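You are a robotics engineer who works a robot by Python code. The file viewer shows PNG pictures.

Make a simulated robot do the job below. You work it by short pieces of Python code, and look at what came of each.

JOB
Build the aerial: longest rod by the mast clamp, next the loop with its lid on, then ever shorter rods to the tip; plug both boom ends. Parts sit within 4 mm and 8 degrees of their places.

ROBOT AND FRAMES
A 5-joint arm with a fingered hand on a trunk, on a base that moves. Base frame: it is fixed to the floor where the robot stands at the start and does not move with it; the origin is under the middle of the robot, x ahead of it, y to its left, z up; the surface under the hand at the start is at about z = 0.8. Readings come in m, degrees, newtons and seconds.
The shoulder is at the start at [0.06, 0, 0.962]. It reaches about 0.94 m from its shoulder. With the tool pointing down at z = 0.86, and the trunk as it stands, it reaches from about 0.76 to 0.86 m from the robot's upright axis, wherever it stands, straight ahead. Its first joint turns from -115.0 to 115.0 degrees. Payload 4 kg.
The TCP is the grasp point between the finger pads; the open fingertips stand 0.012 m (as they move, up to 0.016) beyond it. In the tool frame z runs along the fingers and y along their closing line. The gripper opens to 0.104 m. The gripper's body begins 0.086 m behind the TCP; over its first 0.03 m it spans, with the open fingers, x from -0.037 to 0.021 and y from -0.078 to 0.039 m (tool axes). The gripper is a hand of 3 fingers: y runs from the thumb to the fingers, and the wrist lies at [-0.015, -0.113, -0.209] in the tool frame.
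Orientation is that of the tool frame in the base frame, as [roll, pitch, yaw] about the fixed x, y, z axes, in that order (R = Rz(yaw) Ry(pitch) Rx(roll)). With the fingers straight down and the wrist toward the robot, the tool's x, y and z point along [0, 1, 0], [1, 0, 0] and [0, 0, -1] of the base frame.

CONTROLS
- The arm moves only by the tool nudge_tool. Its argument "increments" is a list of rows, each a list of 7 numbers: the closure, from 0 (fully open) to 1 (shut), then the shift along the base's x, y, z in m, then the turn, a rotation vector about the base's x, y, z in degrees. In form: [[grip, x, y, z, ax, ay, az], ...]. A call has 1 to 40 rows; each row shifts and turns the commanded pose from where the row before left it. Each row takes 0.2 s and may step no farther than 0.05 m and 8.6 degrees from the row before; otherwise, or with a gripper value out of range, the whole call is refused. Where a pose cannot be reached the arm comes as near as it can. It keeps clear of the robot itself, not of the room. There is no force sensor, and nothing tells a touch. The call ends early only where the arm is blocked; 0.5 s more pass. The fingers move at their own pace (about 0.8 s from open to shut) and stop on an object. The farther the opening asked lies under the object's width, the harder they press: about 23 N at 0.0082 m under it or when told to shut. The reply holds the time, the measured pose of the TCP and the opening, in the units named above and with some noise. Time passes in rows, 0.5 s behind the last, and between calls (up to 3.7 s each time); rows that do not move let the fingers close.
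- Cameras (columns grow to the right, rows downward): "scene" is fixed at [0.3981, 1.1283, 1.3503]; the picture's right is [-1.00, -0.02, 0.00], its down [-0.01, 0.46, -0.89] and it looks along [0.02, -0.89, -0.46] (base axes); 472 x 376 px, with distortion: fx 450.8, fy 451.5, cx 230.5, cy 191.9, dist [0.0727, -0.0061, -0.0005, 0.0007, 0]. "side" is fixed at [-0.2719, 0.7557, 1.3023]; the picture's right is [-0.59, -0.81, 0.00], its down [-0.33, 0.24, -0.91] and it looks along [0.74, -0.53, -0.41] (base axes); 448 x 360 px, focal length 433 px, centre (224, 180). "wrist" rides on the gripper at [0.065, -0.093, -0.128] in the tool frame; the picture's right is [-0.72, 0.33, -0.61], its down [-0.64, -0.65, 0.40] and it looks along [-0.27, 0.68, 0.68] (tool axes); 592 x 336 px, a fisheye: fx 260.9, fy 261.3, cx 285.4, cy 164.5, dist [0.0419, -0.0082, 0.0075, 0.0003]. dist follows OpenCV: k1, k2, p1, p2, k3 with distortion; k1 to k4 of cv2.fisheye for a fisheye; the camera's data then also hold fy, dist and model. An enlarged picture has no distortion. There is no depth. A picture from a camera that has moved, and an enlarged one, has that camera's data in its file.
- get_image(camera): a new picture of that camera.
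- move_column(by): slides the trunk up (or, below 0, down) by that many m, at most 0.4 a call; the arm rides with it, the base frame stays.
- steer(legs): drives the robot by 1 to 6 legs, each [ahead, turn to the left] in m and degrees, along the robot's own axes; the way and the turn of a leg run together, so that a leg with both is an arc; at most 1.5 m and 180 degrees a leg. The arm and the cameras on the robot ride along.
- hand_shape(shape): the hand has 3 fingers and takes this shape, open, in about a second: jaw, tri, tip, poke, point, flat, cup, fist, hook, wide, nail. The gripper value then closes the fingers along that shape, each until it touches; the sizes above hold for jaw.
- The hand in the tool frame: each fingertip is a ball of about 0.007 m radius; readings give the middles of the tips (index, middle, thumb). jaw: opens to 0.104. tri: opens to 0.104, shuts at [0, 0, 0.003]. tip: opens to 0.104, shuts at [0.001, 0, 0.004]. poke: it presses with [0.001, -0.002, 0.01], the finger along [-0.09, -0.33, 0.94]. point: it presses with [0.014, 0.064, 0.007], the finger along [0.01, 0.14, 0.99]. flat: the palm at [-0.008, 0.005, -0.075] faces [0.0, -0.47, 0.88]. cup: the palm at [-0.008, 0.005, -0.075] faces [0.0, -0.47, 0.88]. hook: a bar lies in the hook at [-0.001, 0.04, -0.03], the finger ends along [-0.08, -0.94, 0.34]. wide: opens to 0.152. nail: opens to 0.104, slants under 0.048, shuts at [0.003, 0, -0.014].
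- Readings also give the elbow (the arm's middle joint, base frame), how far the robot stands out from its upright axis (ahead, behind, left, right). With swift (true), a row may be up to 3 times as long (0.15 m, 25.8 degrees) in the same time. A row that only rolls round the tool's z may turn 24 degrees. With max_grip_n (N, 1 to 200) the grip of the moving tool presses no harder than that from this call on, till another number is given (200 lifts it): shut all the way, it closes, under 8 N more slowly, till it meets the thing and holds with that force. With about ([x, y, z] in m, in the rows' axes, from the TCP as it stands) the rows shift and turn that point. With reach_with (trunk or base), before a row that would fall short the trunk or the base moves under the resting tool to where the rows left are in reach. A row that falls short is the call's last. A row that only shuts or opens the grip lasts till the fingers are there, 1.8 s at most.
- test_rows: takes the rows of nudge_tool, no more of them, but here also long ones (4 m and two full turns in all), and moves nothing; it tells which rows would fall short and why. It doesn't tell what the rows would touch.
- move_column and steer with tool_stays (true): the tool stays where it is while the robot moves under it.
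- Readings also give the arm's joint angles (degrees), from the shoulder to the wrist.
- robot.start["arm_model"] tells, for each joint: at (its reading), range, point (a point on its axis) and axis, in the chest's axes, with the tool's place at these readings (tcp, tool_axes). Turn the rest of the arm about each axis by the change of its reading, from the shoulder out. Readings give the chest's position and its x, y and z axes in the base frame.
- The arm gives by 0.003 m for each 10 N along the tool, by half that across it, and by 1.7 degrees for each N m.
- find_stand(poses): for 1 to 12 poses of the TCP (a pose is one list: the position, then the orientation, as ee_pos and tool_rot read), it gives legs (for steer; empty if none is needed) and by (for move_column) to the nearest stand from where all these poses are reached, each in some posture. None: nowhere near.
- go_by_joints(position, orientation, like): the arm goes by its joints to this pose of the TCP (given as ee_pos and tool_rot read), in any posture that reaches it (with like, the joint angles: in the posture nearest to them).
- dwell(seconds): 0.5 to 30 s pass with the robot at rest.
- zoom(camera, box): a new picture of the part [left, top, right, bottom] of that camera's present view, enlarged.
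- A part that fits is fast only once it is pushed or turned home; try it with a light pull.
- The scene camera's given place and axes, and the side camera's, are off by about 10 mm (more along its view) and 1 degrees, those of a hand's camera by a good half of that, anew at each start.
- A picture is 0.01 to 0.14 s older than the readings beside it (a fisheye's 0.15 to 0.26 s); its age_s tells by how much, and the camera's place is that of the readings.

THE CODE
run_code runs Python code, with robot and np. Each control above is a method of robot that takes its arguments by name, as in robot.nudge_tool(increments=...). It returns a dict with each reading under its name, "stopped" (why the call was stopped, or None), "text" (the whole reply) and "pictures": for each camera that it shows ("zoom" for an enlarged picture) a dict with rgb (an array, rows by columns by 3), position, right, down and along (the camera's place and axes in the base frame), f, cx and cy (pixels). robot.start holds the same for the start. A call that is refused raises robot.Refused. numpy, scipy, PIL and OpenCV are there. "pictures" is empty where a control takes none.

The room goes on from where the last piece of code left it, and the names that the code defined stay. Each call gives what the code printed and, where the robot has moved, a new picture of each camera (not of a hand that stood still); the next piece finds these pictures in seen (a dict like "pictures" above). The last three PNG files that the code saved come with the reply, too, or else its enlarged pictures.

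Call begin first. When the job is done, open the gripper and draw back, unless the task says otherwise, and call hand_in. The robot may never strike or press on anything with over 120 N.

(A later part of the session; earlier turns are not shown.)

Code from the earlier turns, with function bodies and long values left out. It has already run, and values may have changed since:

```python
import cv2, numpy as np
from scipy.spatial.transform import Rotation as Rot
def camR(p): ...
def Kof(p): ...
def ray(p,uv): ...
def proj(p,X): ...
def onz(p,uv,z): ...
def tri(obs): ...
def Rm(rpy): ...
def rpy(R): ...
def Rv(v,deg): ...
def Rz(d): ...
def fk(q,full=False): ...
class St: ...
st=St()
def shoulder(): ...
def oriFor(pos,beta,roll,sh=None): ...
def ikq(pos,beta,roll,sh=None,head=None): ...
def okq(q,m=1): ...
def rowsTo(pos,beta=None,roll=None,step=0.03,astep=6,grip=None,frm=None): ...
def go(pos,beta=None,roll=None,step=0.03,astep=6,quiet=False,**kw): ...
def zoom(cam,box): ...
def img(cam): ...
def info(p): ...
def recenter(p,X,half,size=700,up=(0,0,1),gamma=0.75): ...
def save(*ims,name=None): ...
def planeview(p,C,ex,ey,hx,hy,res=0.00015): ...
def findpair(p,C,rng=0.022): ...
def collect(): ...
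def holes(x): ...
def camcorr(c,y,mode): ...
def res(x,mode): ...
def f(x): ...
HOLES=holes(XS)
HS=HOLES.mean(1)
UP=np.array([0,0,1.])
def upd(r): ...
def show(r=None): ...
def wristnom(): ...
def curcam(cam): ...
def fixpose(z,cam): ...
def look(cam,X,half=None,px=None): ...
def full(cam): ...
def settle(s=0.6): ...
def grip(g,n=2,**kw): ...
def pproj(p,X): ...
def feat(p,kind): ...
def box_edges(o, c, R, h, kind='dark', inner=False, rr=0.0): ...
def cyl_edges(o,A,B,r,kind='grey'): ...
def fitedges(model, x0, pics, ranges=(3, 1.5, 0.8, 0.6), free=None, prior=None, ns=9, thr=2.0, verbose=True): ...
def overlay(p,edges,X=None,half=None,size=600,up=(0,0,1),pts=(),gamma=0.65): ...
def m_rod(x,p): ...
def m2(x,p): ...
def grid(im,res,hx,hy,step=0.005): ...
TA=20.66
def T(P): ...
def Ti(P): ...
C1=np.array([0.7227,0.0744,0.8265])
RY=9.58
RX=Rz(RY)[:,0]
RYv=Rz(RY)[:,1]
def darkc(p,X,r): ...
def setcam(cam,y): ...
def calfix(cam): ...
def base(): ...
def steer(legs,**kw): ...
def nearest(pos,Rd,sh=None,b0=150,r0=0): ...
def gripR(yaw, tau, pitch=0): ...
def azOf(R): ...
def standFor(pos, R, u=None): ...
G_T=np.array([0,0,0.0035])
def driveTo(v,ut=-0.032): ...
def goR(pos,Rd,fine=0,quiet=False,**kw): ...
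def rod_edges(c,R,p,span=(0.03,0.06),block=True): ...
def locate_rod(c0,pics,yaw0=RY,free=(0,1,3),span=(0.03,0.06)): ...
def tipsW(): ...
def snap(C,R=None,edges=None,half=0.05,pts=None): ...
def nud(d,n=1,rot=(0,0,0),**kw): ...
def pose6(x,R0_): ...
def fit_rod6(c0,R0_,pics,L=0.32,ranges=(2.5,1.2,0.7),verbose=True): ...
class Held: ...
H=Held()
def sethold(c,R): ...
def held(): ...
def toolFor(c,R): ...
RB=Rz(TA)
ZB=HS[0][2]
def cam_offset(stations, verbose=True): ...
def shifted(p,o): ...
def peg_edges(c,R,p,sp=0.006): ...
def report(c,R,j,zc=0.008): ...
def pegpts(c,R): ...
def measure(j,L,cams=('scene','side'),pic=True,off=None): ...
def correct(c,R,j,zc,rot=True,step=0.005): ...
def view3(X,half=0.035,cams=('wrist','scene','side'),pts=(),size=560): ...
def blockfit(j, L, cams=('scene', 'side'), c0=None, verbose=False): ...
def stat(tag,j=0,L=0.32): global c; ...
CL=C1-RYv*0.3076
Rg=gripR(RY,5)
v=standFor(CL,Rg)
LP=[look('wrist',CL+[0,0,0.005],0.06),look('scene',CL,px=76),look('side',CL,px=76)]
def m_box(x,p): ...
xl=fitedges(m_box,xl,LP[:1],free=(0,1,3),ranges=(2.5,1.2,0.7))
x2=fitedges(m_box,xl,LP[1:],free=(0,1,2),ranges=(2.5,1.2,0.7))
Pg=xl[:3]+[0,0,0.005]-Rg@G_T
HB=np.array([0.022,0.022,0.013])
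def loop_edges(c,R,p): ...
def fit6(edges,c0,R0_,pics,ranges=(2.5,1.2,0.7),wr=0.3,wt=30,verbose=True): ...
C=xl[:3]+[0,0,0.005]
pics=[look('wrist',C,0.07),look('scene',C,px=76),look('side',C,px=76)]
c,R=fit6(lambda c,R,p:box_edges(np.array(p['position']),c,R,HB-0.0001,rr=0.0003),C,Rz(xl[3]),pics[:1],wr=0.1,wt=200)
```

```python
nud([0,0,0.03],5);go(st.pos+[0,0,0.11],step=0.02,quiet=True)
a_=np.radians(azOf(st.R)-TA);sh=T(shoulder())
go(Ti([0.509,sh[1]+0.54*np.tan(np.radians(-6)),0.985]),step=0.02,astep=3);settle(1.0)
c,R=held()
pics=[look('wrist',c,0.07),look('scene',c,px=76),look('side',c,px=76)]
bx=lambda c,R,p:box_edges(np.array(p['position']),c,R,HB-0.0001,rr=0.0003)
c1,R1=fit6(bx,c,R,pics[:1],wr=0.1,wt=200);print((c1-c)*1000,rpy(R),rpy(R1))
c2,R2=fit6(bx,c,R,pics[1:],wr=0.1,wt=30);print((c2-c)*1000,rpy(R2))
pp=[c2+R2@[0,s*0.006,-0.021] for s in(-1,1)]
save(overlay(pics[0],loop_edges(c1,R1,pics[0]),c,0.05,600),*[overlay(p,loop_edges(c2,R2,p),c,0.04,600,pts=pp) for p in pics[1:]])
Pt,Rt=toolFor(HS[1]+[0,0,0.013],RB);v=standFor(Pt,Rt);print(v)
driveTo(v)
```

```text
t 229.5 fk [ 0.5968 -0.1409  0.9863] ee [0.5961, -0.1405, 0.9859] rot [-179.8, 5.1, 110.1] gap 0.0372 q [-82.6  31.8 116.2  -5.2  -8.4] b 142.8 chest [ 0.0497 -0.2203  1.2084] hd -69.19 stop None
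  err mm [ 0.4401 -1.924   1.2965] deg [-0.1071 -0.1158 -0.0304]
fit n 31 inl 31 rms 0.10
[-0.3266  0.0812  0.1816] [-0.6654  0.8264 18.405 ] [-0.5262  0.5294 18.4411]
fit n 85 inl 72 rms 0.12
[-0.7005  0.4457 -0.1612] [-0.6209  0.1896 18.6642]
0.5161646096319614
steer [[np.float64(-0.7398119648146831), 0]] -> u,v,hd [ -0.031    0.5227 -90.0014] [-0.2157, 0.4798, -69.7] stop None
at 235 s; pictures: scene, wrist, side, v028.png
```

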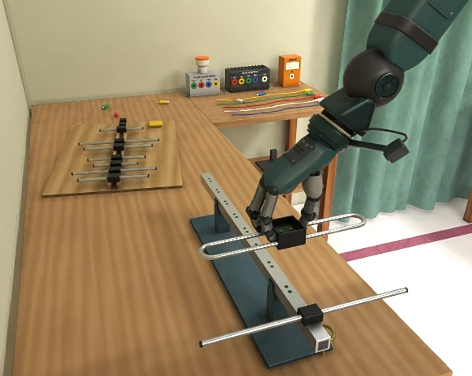

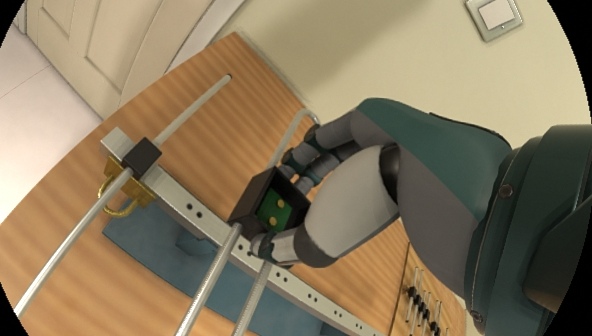

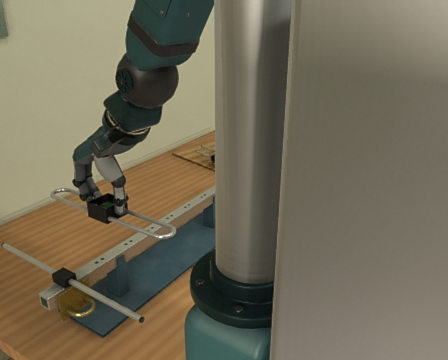

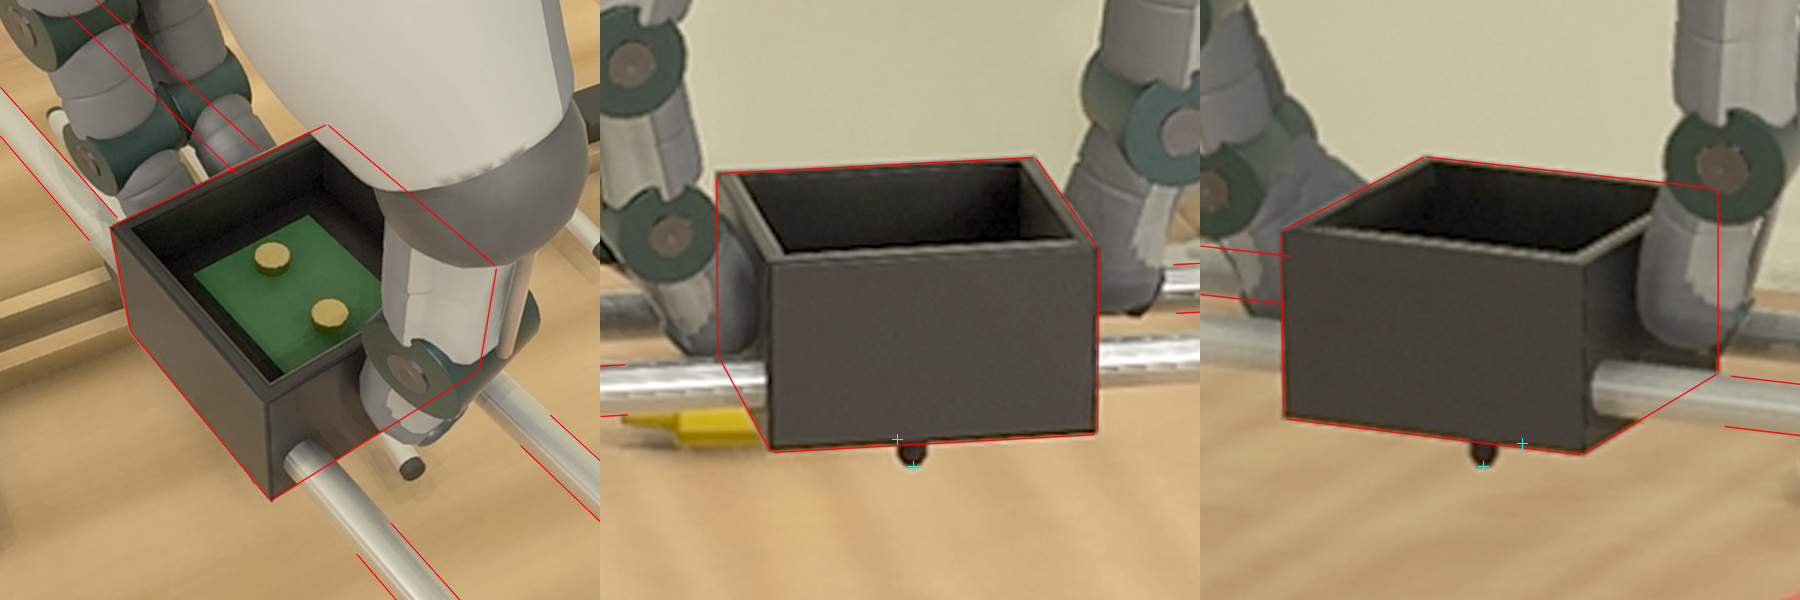

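```python
H.R=H.R@R.T@(Rot.from_matrix([R1,R2]).mean().as_matrix())
def meas(j,edges,hz,cams=('scene','side'),wr=0.5,pic=False,half=0.045):
    o=cam_offset([k for k in(j,j+1,j+2,j+3) if 0<=k<9],False)[0]
    c,R=held();c=c+o
    pics=[shifted(look('wrist',c,0.07),o)]+[look(cam,c,px=76) for cam in cams]
    c2,R2=fit6(edges,c,R,pics,wr=wr)
    pg=c2+R2@[0,0,-hz-0.008]
    print('  off',(T(o)*1000).round(1),'vs held',(T(c2-c)*1000).round(1),'| pegs uv, z',(T(pg-HS[j])*1000).round(2),'rot uvz',np.degrees(T(Rot.from_matrix(R2@RB.T).as_rotvec())).round(2))
    if pic:
        X=(c2+HS[j])/2;pp=[c2+R2@[0,s*0.006,-hz-0.008] for s in(-1,1)]
        save(*[overlay(p,edges(c2,R2,p),X,half,560,pts=pp+list(HOLES[j])) for p in pics])
    return c2,R2,pg
Pt,Rt=toolFor(HS[1]+[0,0,0.013+0.020],RB)
goR(Pt+[0,0,0.02],Rt,step=0.015);goR(Pt,Rt,step=0.01);settle(0.8)
c,R,pg=meas(1,bx,0.013)
d=HS[1]+[0,0,0.003]-pg;nud(d,3);settle(0.8)
c,R,pg=meas(1,bx,0.013,pic=True)
```

```text
at [0.3255 0.5829 0.952 ] err mm [-0.6  0.9 -1. ] ee-fk [ 0.2 -0.8 -2. ] rot err [ 0.03 -0.08 -0.25] q [-85.5  36.8 116.1 -10.4  -7.3] gap 0.0363 
at [0.3263 0.5818 0.9339] err mm [ 0.2 -0.2  0.9] ee-fk [-0.5  0.4 -1.9] rot err [-0.29 -0.07  0.05] q [-85.4  39.5 115.4 -12.3  -7.8] gap 0.0363 
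fit n 117 inl 113 rms 0.11
  off [-2.1  0.2 -1.5] vs held [-0.1  0.8 -0.5] | pegs uv, z [-2.01  1.26 10.9 ] rot uvz [ 1.48 -0.19 -1.7 ]
fit n 116 inl 115 rms 0.12
  off [-2.4  0.  -1.6] vs held [-0.   0.5 -0.4] | pegs uv, z [-0.72 -0.52  2.97] rot uvz [ 1.06 -0.19 -0.7 ]
at 240 s; pictures: scene, wrist, side, v029.png
```

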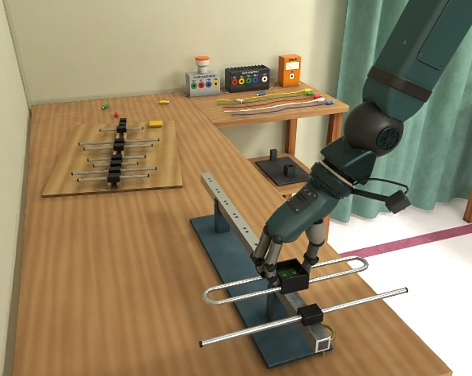

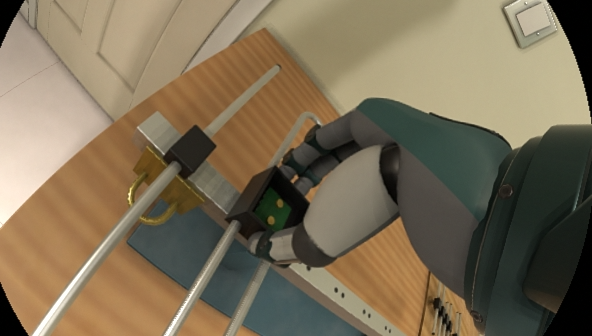

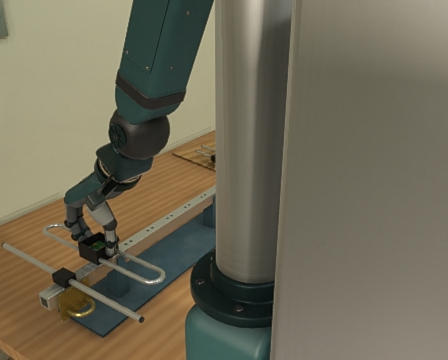

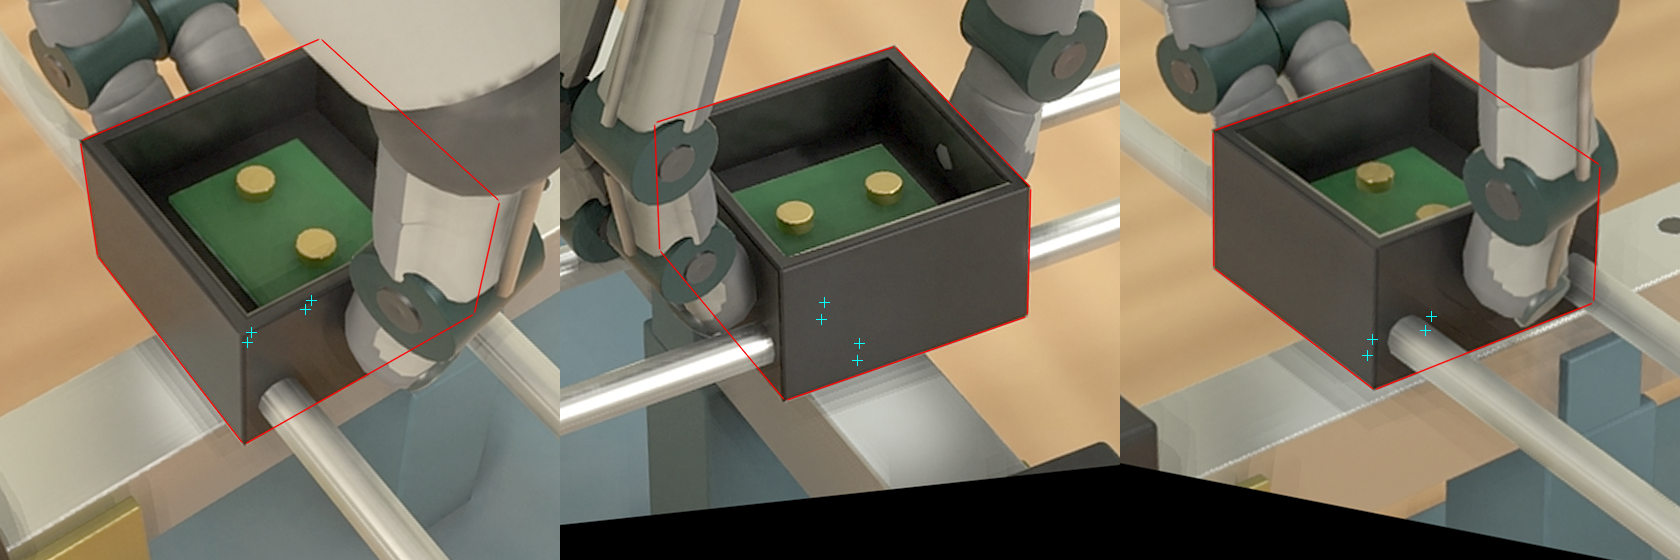

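```python
def seatfit(j,hh,rr,c0,cams=('scene','side')):
    o=cam_offset([k for k in(j+1,j+2,j+3) if k<9],False)[0]
    pics=[shifted(look('wrist',c0,0.07),o)]+[look(cam,c0,px=76) for cam in cams]
    m=lambda x,p:box_edges(np.array(p['position']),x[:3],RB,hh,rr=rr)
    x=fitedges(m,c0,pics,ranges=(3,1.5,0.7),verbose=False)
    print('  z fk %.4f ee %.4f'%(st.pos[2],st.ee[2]),'part uvz',(T(x-HS[j])*1000).round(2),'gap',st.r['finger_gap'],st.r['stopped'] or '');return x,pics
d=HS[1]-pg;d[2]=-0.001;nud(d,2);nud([0,0,-0.005],4);settle(0.5)
c,pics=seatfit(1,HB-0.0001,0.0003,HS[1]+[0,0,0.018])
if c[2]-ZB<0.0195:
    nud([0,0,ZB+0.013-c[2]],4);settle(0.5);c,pics=seatfit(1,HB-0.0001,0.0003,HS[1]+[0,0,0.0135])
    nud([0,0,-0.004],4);settle(0.5);c,pics=seatfit(1,HB-0.0001,0.0003,HS[1]+[0,0,0.0135])
    nud([0,0,0.0075],4);settle(0.5);c,pics=seatfit(1,HB-0.0001,0.0003,HS[1]+[0,0,0.0145])
save(*[overlay(p,[],c,0.045,560) for p in pics])
```

```text
z fk 0.9196 ee 0.9180 part uvz [ 0.11 -0.81 18.3 ] gap 0.0365 
  z fk 0.9148 ee 0.9139 part uvz [ 0.16 -0.39 13.35] gap 0.0366 
  z fk 0.9134 ee 0.9125 part uvz [-0.16  0.05 13.14] gap 0.0374 
  z fk 0.9145 ee 0.9140 part uvz [-0.15  0.23 13.22] gap 0.0375
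at 247 s; pictures: scene, wrist, side, v030.png
```

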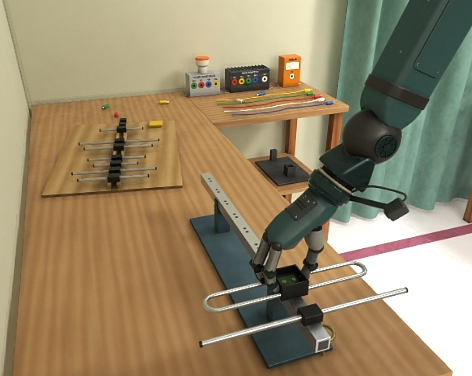

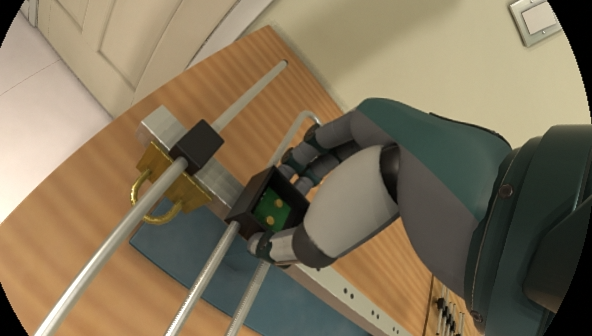

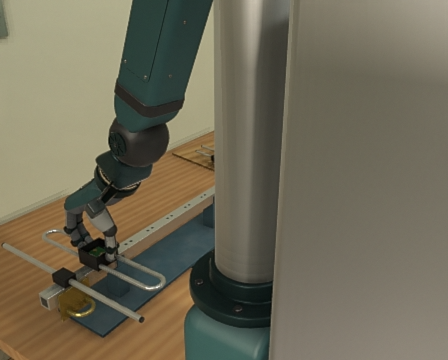

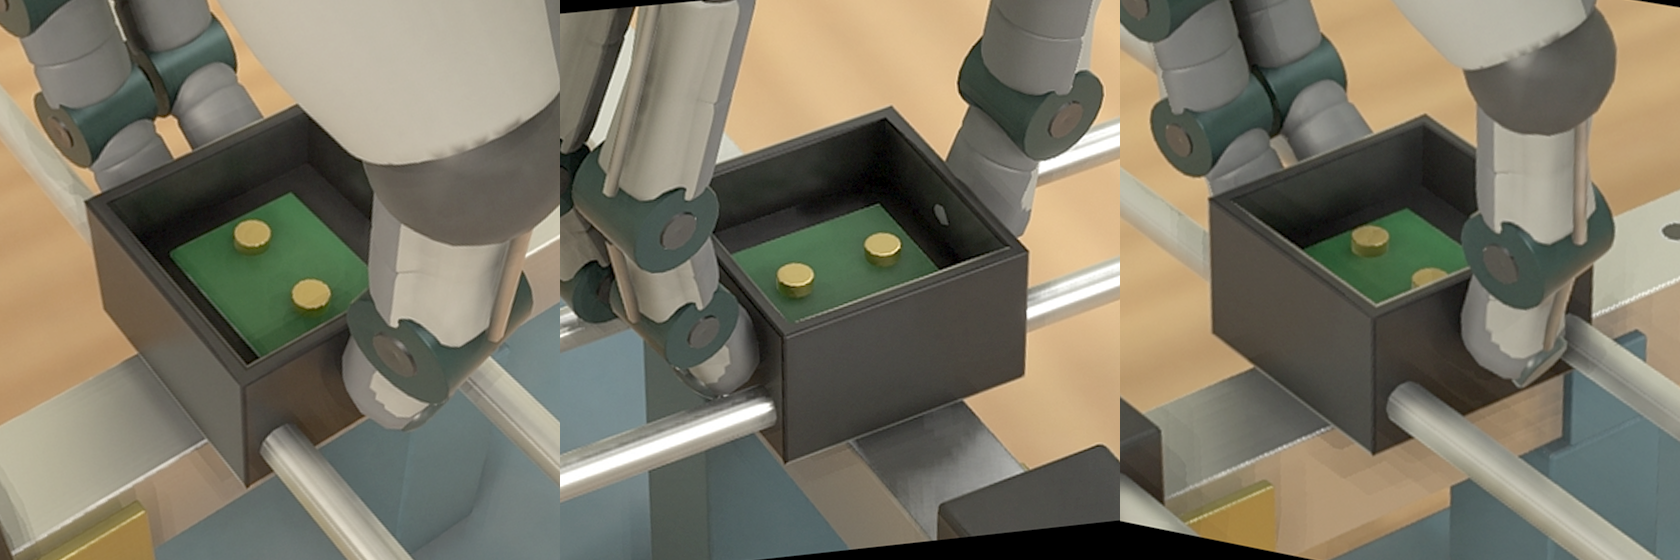

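```python
nud([0,0,-0.0035],3);grip(0.38,2);nud([0,0,0.07],7);settle(0.5)
cbox,pics=seatfit(1,HB-0.0001,0.0003,HS[1]+[0,0,0.013])
CD=C1-RYv*0.431-RX*0.111;CD[2]=0.814;print(T(CD))
Rg=gripR(RY,10);print(standFor(CD,Rg),standFor(CD,gripR(RY-3,8)))
driveTo(-0.255)
Rg=oriFor(CD,143.5,-14)[0];print(np.degrees(np.arctan2(Rg[1,1],Rg[0,1]))-RY,Rg[2])
goR(CD+[-0.01,0,0.13],Rg);goR(CD+[0,0,0.07],Rg);settle()
DP=[look('wrist',CD,0.06),look('scene',CD,px=76),look('side',CD,px=76)]
def m_lid(x,p): return box_edges(np.array(p['position']),x[:3],Rz(x[3]),x[4:7]/2,kind='yellow',rr=0.001)
xd=np.r_[CD,RY,0.044,0.044,0.008]
save(*[overlay(p,m_lid(xd,p),CD,0.045,600) for p in DP])
```

```text
grip 0.38 gap 0.0671 tips [[0.0076, 0.0388, 0.0034], [-0.0088, 0.0435, 0.0044], [-0.0002, -0.0407, 0.0028]]
  z fk 0.9829 ee 0.9824 part uvz [-0.06  0.24 13.29] gap 0.0651 
[ 0.5107 -0.587   0.814 ]
-0.2900177629285235 -0.28679791977914076
steer [[np.float64(0.7777051337944816), 0]] -> u,v,hd [ -0.0307  -0.2569 -89.996 ] [0.0585, -0.2537, -69.5] stop None
-4.875338137318777 [-0.1439 -0.0229 -0.9893]
at [ 0.6737 -0.369   0.9434] err mm [-1.2  0.1 -0.6] ee-fk [-0.4 -0.  -0.7] rot err [-0.04  0.22 -0.01] q [-62.8  43.1 103.6  -3.  -14.1] gap 0.0651 
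at [ 0.6858 -0.3704  0.8849] err mm [ 0.8 -1.3  0.9] ee-fk [ 0.6  0.4 -0.5] rot err [-0.1  -0.28 -0.01] q [-62.8  52.1  98.9  -7.8 -14.1] gap 0.0651
at 260 s; pictures: scene, wrist, side, v031.png
```

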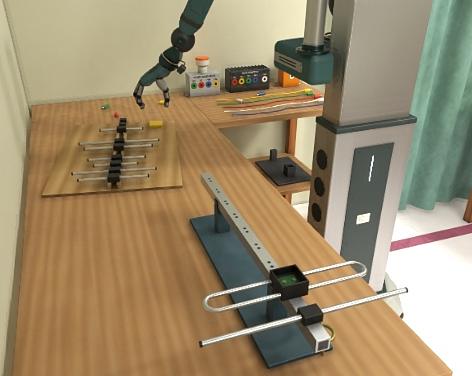

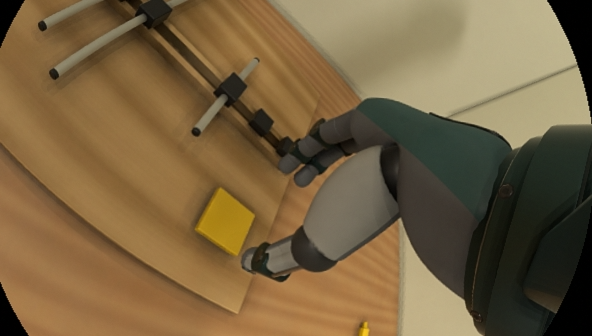

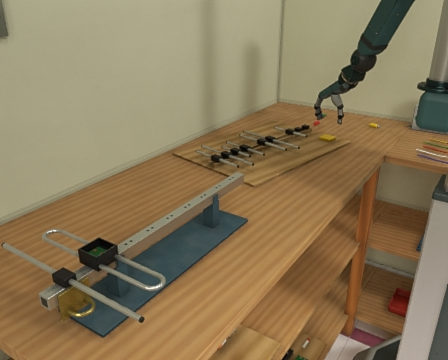

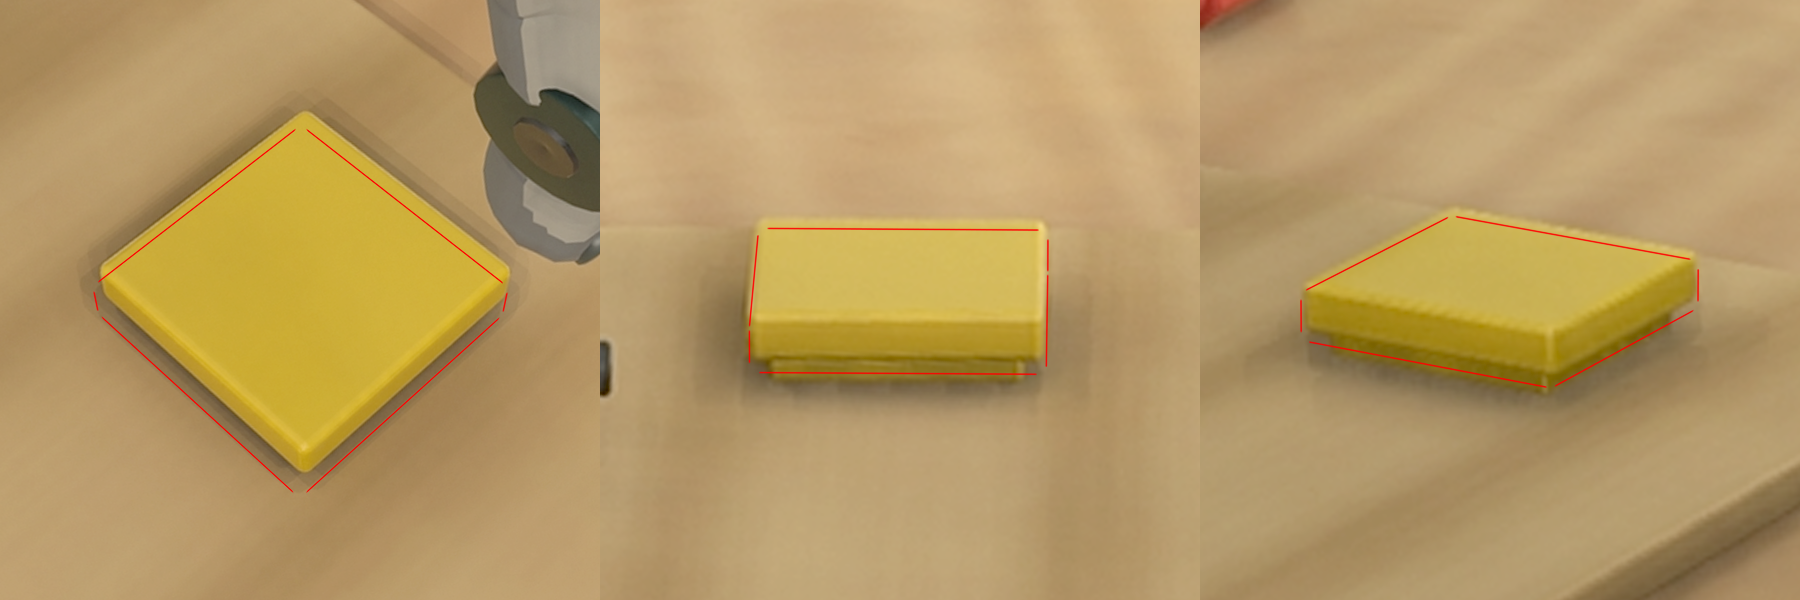

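```python
xd=np.r_[CD+[0.0005,0,0.0018],RY,0.044,0.044,0.007]
xw=fitedges(m_lid,xd,DP[:1],free=(0,1,3),ranges=(2.5,1.2,0.7));print(xw)
xf=fitedges(m_lid,xd,DP[1:],free=(0,1,2),ranges=(1.2,0.7));print(xf)
R=Rz(xw[3])
im,G=planeview(DP[1],xf[:3]+R@[0,0.022,0],-R[:,0],-UP,0.03,0.015,0.0001)
im2,G=planeview(DP[1],xf[:3]+R@[0,0.019,0],-R[:,0],-UP,0.03,0.015,0.0001)
im3,G=planeview(DP[2],xf[:3]+R@[0,0.022,0],-R[:,0],-UP,0.03,0.015,0.0001)
im4,G=planeview(DP[2],xf[:3]+R@[0,0.019,0],-R[:,0],-UP,0.03,0.015,0.0001)
save(np.vstack([grid(im,0.0001,0.03,0.015),grid(im2,0.0001,0.03,0.015)]),np.vstack([grid(im3,0.0001,0.03,0.015),grid(im4,0.0001,0.03,0.015)]),overlay(DP[0],m_lid(xw,DP[0]),CD,0.045,600))
```

```text
fit n 50 inl 46 rms 0.13
[ 0.6861 -0.3707  0.8158  9.5961  0.044   0.044   0.007 ]
fit n 90 inl 62 rms 0.18
[ 0.6863 -0.3713  0.8151  9.58    0.044   0.044   0.007 ]
at 260 s; pictures: v032.png
```

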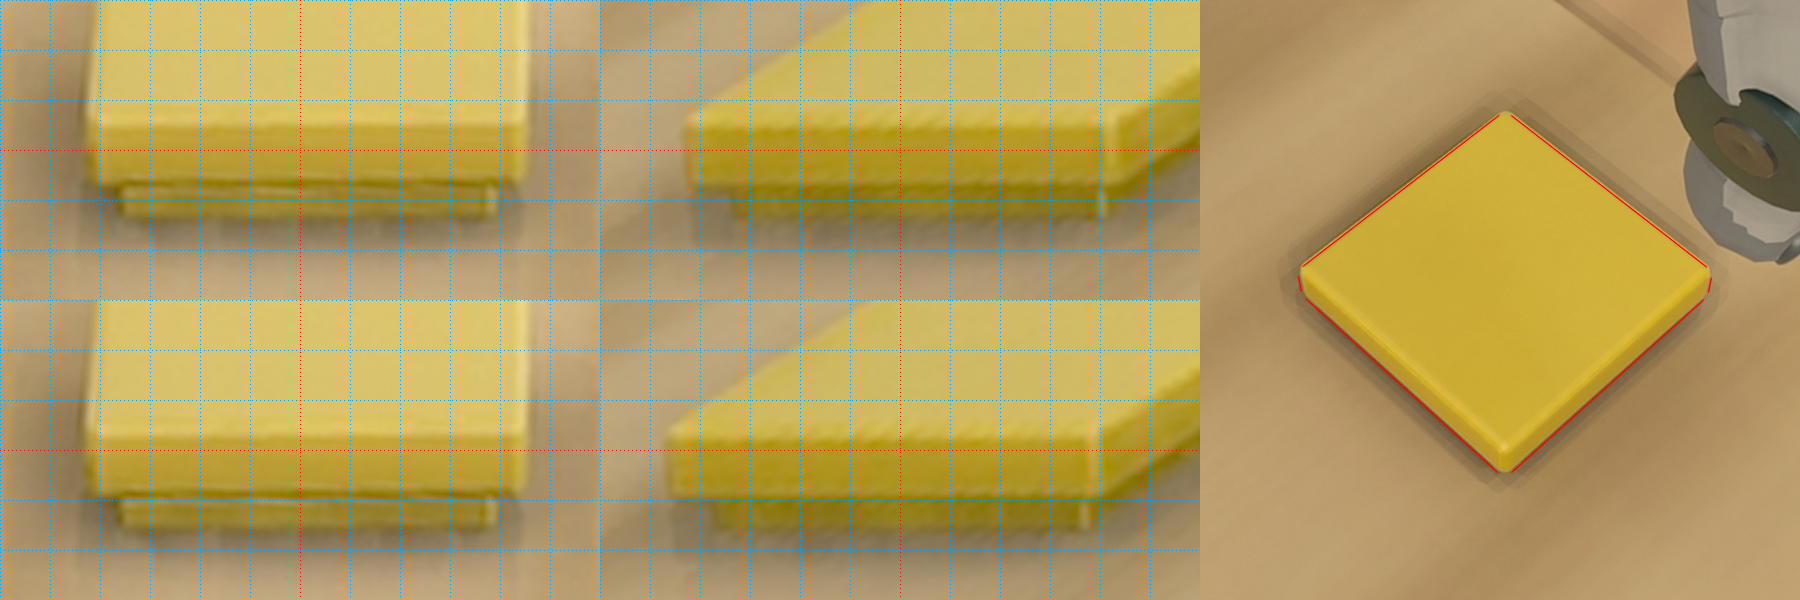

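```python
CD=xw[:3].copy();CD[2]=0.8155
Rg=oriFor(CD,142.3,-9.5)[0];print(np.degrees(np.arctan2(Rg[1,1],Rg[0,1]))-RY,Rg[2])
Pg=CD+[0,0,0.0003]-Rg@G_T
goR(Pg+[0,0,0.02],Rg,step=0.012);goR(Pg+[0,0,0.004],Rg,step=0.005);settle(0.5)
nud(Pg-(st.pos+st.ee)/2,2);settle(0.6);show()
def tips3(): return st.pos+st.tips@st.R.T
print((tips3()-CD)@Rz(RY)*1000)
ps=view3(CD,0.055,pts=tips3(),size=600)
```

```text
-8.85296160992861 [-0.1009  0.0055 -0.9949]
at [ 0.6865 -0.3695  0.839 ] err mm [ 0.3  0.8 -0.3] ee-fk [-1.4  0.6 -0.7] rot err [ 0.04 -0.09  0.04] q [-62.6  58.6  96.6 -13.   -9.4] gap 0.0651 
at [ 0.6863 -0.3696  0.8231] err mm [ 0.2  0.8 -0.1] ee-fk [-0.7  0.1 -0.8] rot err [-0.01  0.01  0.12] q [-62.6  60.9  95.3 -13.9  -9.5] gap 0.0651 
t 264.1 fk [ 0.6869 -0.3708  0.8209] ee [0.687, -0.3711, 0.8218] rot [179.6, 5.8, 90.7] gap 0.0652 q [-62.5  61.3  95.  -14.1  -9.5] b 142.2 chest [ 0.0619 -0.2514  1.2092] hd -69.34 stop None
[[ 41.2713   2.9496   0.8018]
 [ 37.1789 -14.8081   2.944 ]
 [-39.5006   5.5544   2.3393]]
at 264 s; pictures: scene, wrist, side, v033.png
```

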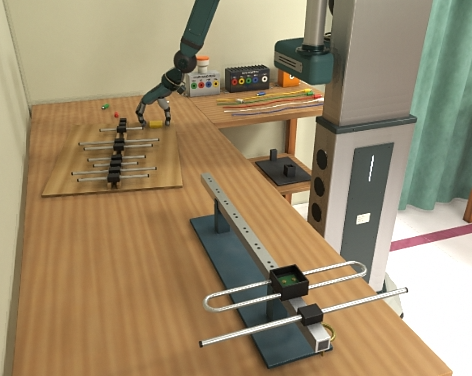

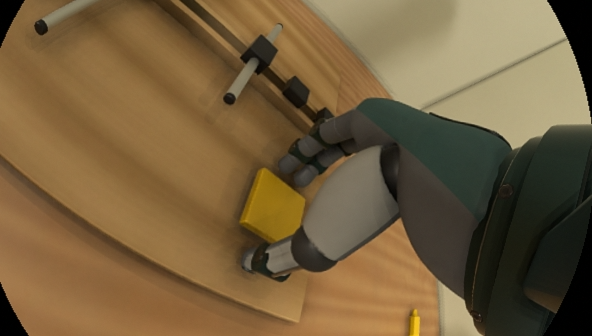

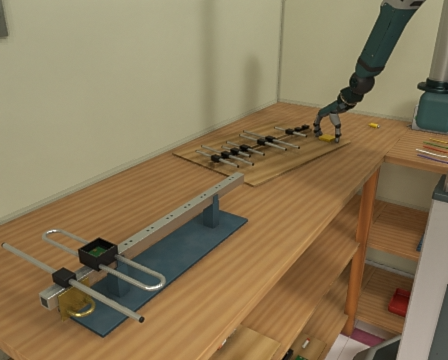

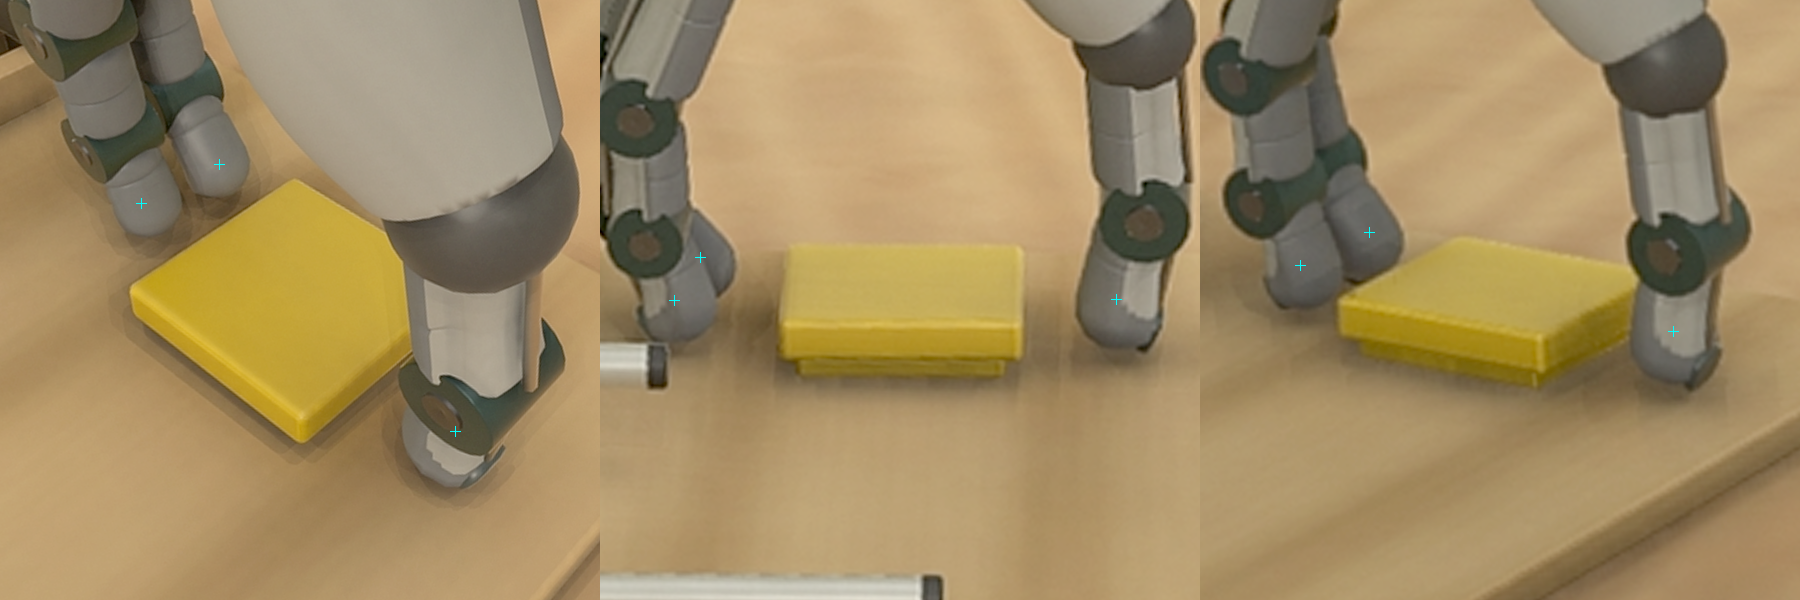

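```python
nud([0,0,-0.001],2);settle(0.5);show()
grip(1.0,1,max_grip_n=5);settle(0.8);grip(1.0,2,max_grip_n=8)
nud([0,0,0.005],3);settle(1.0);show()
HL=np.array([0.022,0.022,0.0035])
lx=lambda c,R,p:box_edges(np.array(p['position']),c,R,HL,kind='yellow',rr=0.001)
ps=view3(CD,0.055,pts=tips3(),size=600)
```

```text
t 265.1 fk [ 0.6868 -0.3707  0.8201] ee [0.6849, -0.3701, 0.8203] rot [179.8, 5.8, 90.7] gap 0.0635 q [-62.5  61.4  94.9 -14.   -9.5] b 142.3 chest [ 0.0619 -0.2513  1.2092] hd -69.34 stop None
grip 1.0 gap 0.0528 tips [[0.0087, 0.0335, 0.0041], [-0.0083, 0.0311, 0.0038], [0.0003, -0.0348, 0.0033]]
grip 1.0 gap 0.039 tips [[0.0084, 0.0233, 0.0051], [-0.0094, 0.0249, 0.0041], [0.0003, -0.0322, 0.003]]
t 269.6 fk [ 0.6869 -0.3707  0.8249] ee [0.6854, -0.3704, 0.8249] rot [179.9, 5.8, 90.7] gap 0.0374 q [-62.5  60.7  95.2 -13.5  -9.5] b 142.4 chest [ 0.0619 -0.2513  1.2092] hd -69.34 stop None
at 270 s; pictures: scene, wrist, side, v034.png
```

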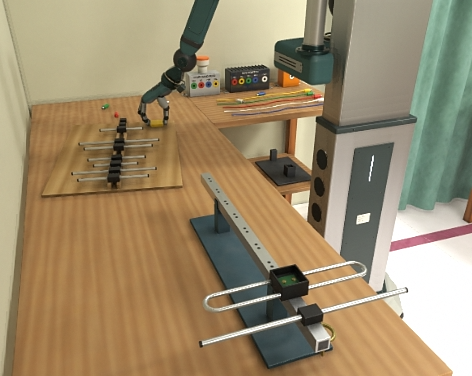

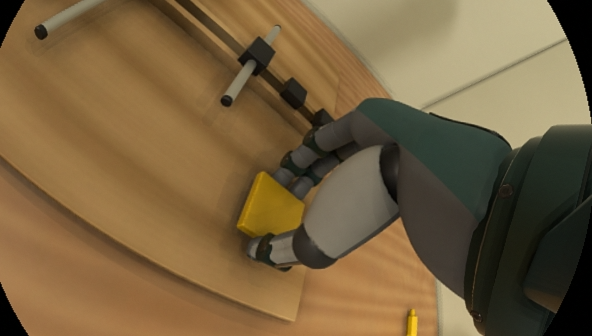

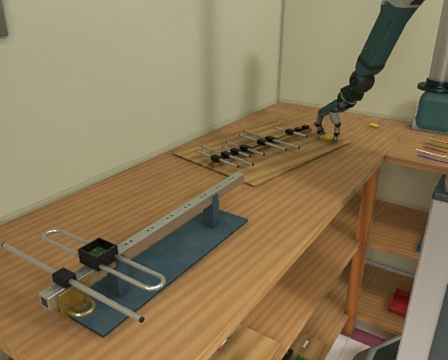

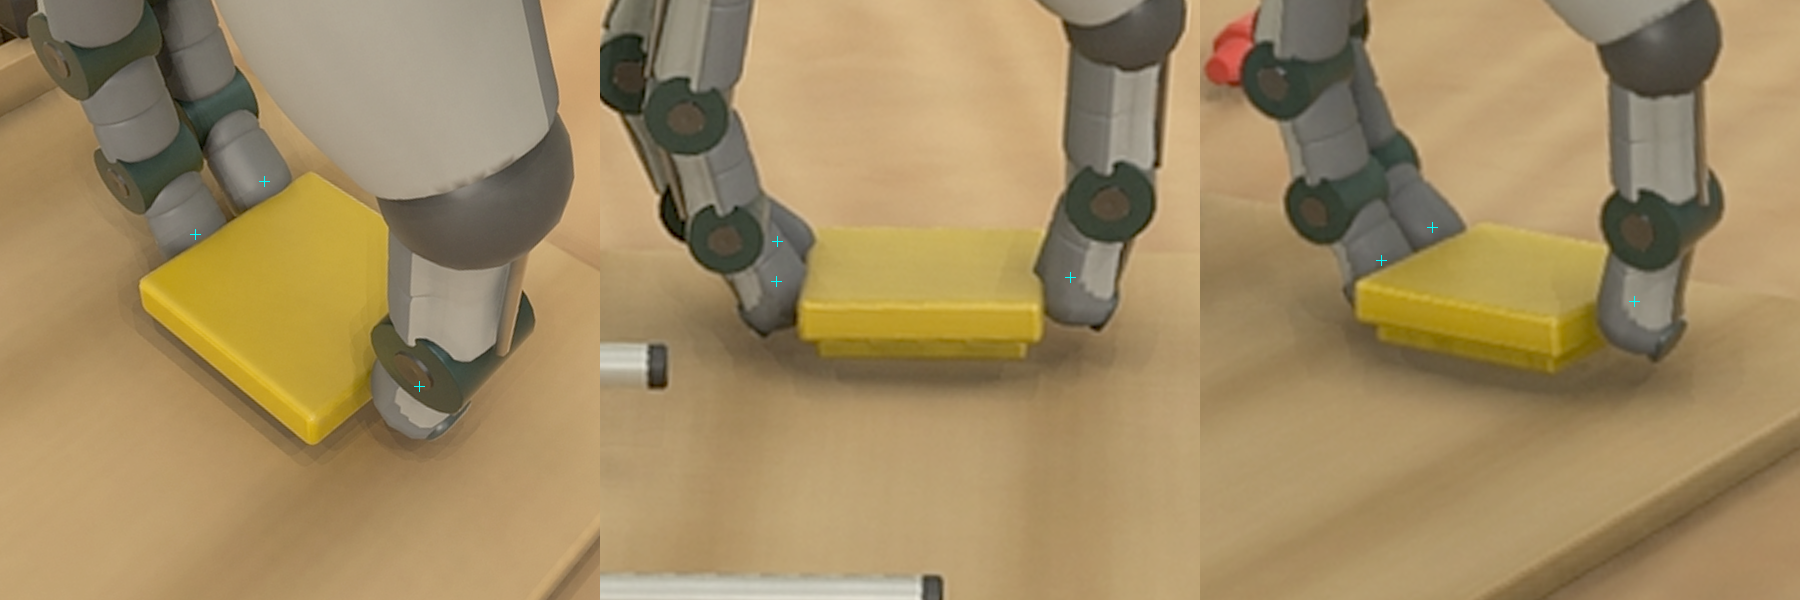

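```python
C=CD+[-0.002,0,0.0045]
c,R=fit6(lx,C,Rz(RY-5),ps[:1],ranges=(4,2.5,1.2,0.7),wr=0.05,wt=100);print((c-C)*1000,rpy(R));sethold(c,R)
nud([0,0,0.03],5);go(st.pos+[0,0,0.13],step=0.02,quiet=True)
sh=T(shoulder());go(Ti([0.509,sh[1]+0.54*np.tan(np.radians(-10)),0.99]),step=0.02,astep=3);settle(1.0)
c,R=held()
pics=[look('wrist',c,0.07),look('scene',c,px=76),look('side',c,px=76)]
c1,R1=fit6(lx,c,R,pics[:1],wr=0.05,wt=100);print((c1-c)*1000,rpy(R),rpy(R1))
c2,R2=fit6(lx,c,R,pics[1:],wr=0.05,wt=30);print((c2-c)*1000,rpy(R2))
save(overlay(pics[0],lx(c1,R1,pics[0]),c,0.05,600),*[overlay(p,lx(c2,R2,p),c,0.04,600) for p in pics[1:]])
```

```text
fit n 40 inl 36 rms 0.13
[-0.084  -0.4322 -1.9796] [-0.6303 -1.4939  8.5643]
t 275.2 fk [ 0.6231 -0.2073  0.9895] ee [0.6223, -0.2073, 0.9894] rot [179.8, 5.8, 107.1] gap 0.0373 q [-78.9  32.1 115.1  -4.7  -9.6] b 142.5 chest [ 0.0619 -0.2514  1.2091] hd -69.34 stop None
  err mm [ 1.3705 -1.1767 -0.5333] deg [-0.0676  0.0007 -0.0524]
fit n 37 inl 30 rms 0.13
[-0.1313  0.7072  1.0697] [-0.6001 -1.4027 25.0635] [ 1.1633  0.386  23.5557]
fit n 72 inl 59 rms 0.18
[0.353  2.5569 0.1424] [-4.533  -1.9179 32.3033]
at 276 s; pictures: scene, wrist, side, v035.png
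```

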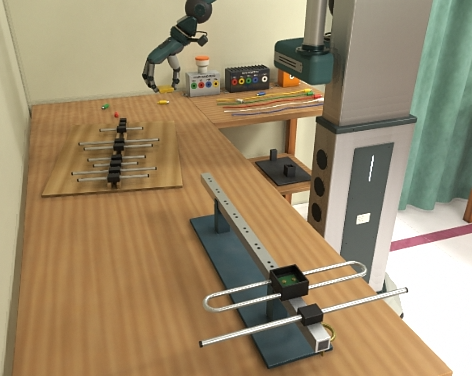

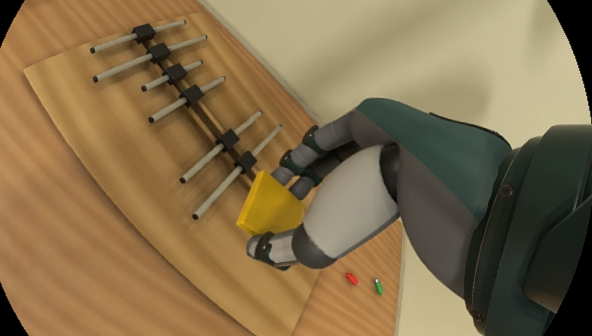

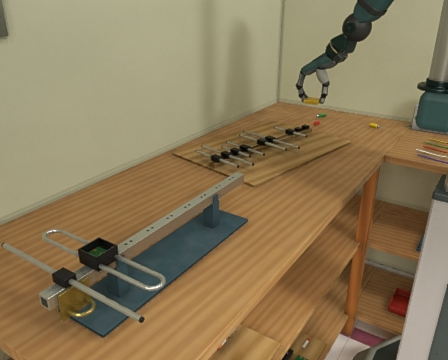

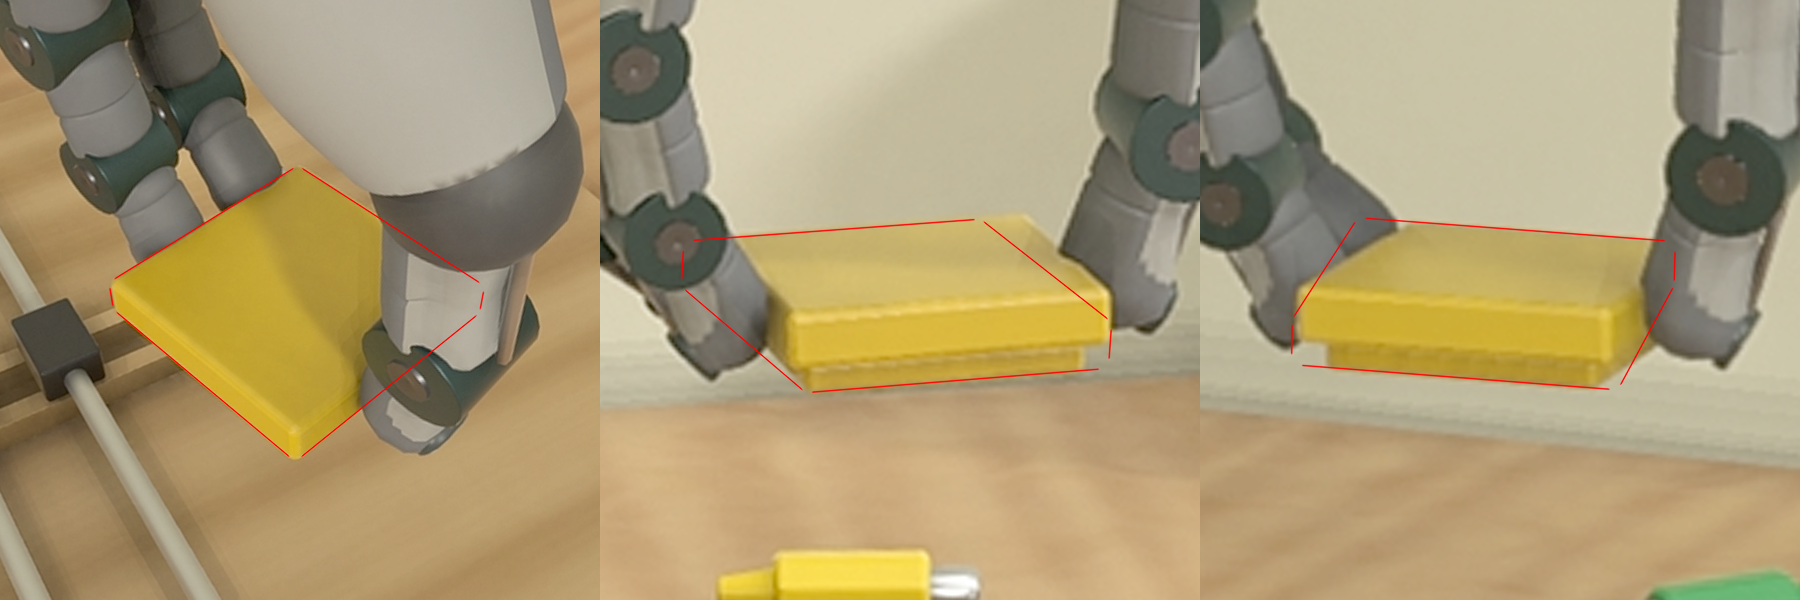

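```python
def lx(c,R,p):
    o=np.array(p['position']);E=box_edges(o,c,R,HL-0.0001,kind='yellow',rr=0.001);out=[];ol=R.T@(o-c)
    for A,B,C_,k in E:
        a=R.T@(A-c);b=R.T@(B-c)
        if a[2]<-0.002 and b[2]<-0.002:
            ax=0 if abs(a[0]-b[0])<1e-6 else 1;s=np.sign(a[ax])
            if (ol[2]+0.0035)/(abs(ol[ax])-0.022)<0.0047/0.003:
                a=np.zeros(3);a[ax]=s*0.0188;a[2]=-0.0081;d=np.zeros(3);d[1-ax]=0.016
                A,B=c+R@(a-d),c+R@(a+d)
        out.append((A,B,C_,k))
    return out
c2,R2=fit6(lx,c1,R1,pics[1:],ranges=(1.5,1.0,0.7),wr=0.05,wt=30);print((c2-c)*1000,rpy(R2))
c3,R3=fit6(lx,c1,R1,pics,ranges=(1.5,1.0,0.7),wr=0.05,wt=30);print((c3-c)*1000,rpy(R3))
save(overlay(pics[0],lx(c1,R1,pics[0]),c,0.05,600),*[overlay(p,lx(c2,R2,p),c,0.04,600) for p in pics[1:]])
sethold(c1,Rot.from_matrix([R1,R2]).mean().as_matrix())
LT=HS[1]+[0,0,0.026+0.0035]
Pt,Rt=toolFor(LT,RB);v=standFor(Pt,Rt);print(v);driveTo(v)
```

```text
fit n 86 inl 83 rms 0.14
[-2.1402  1.8516  2.4081] [ 0.9115  0.5272 24.0996]
fit n 118 inl 104 rms 0.18
[-1.7792  0.9942  2.2374] [ 0.8915  0.262  24.6566]
0.628676695646331
steer [[np.float64(-0.8856977742548909), 0]] -> u,v,hd [ -0.0296   0.6226 -90.277 ] [-0.2439, 0.5736, -69.7] stop None
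at 281 s; pictures: scene, wrist, side, v036.png
```

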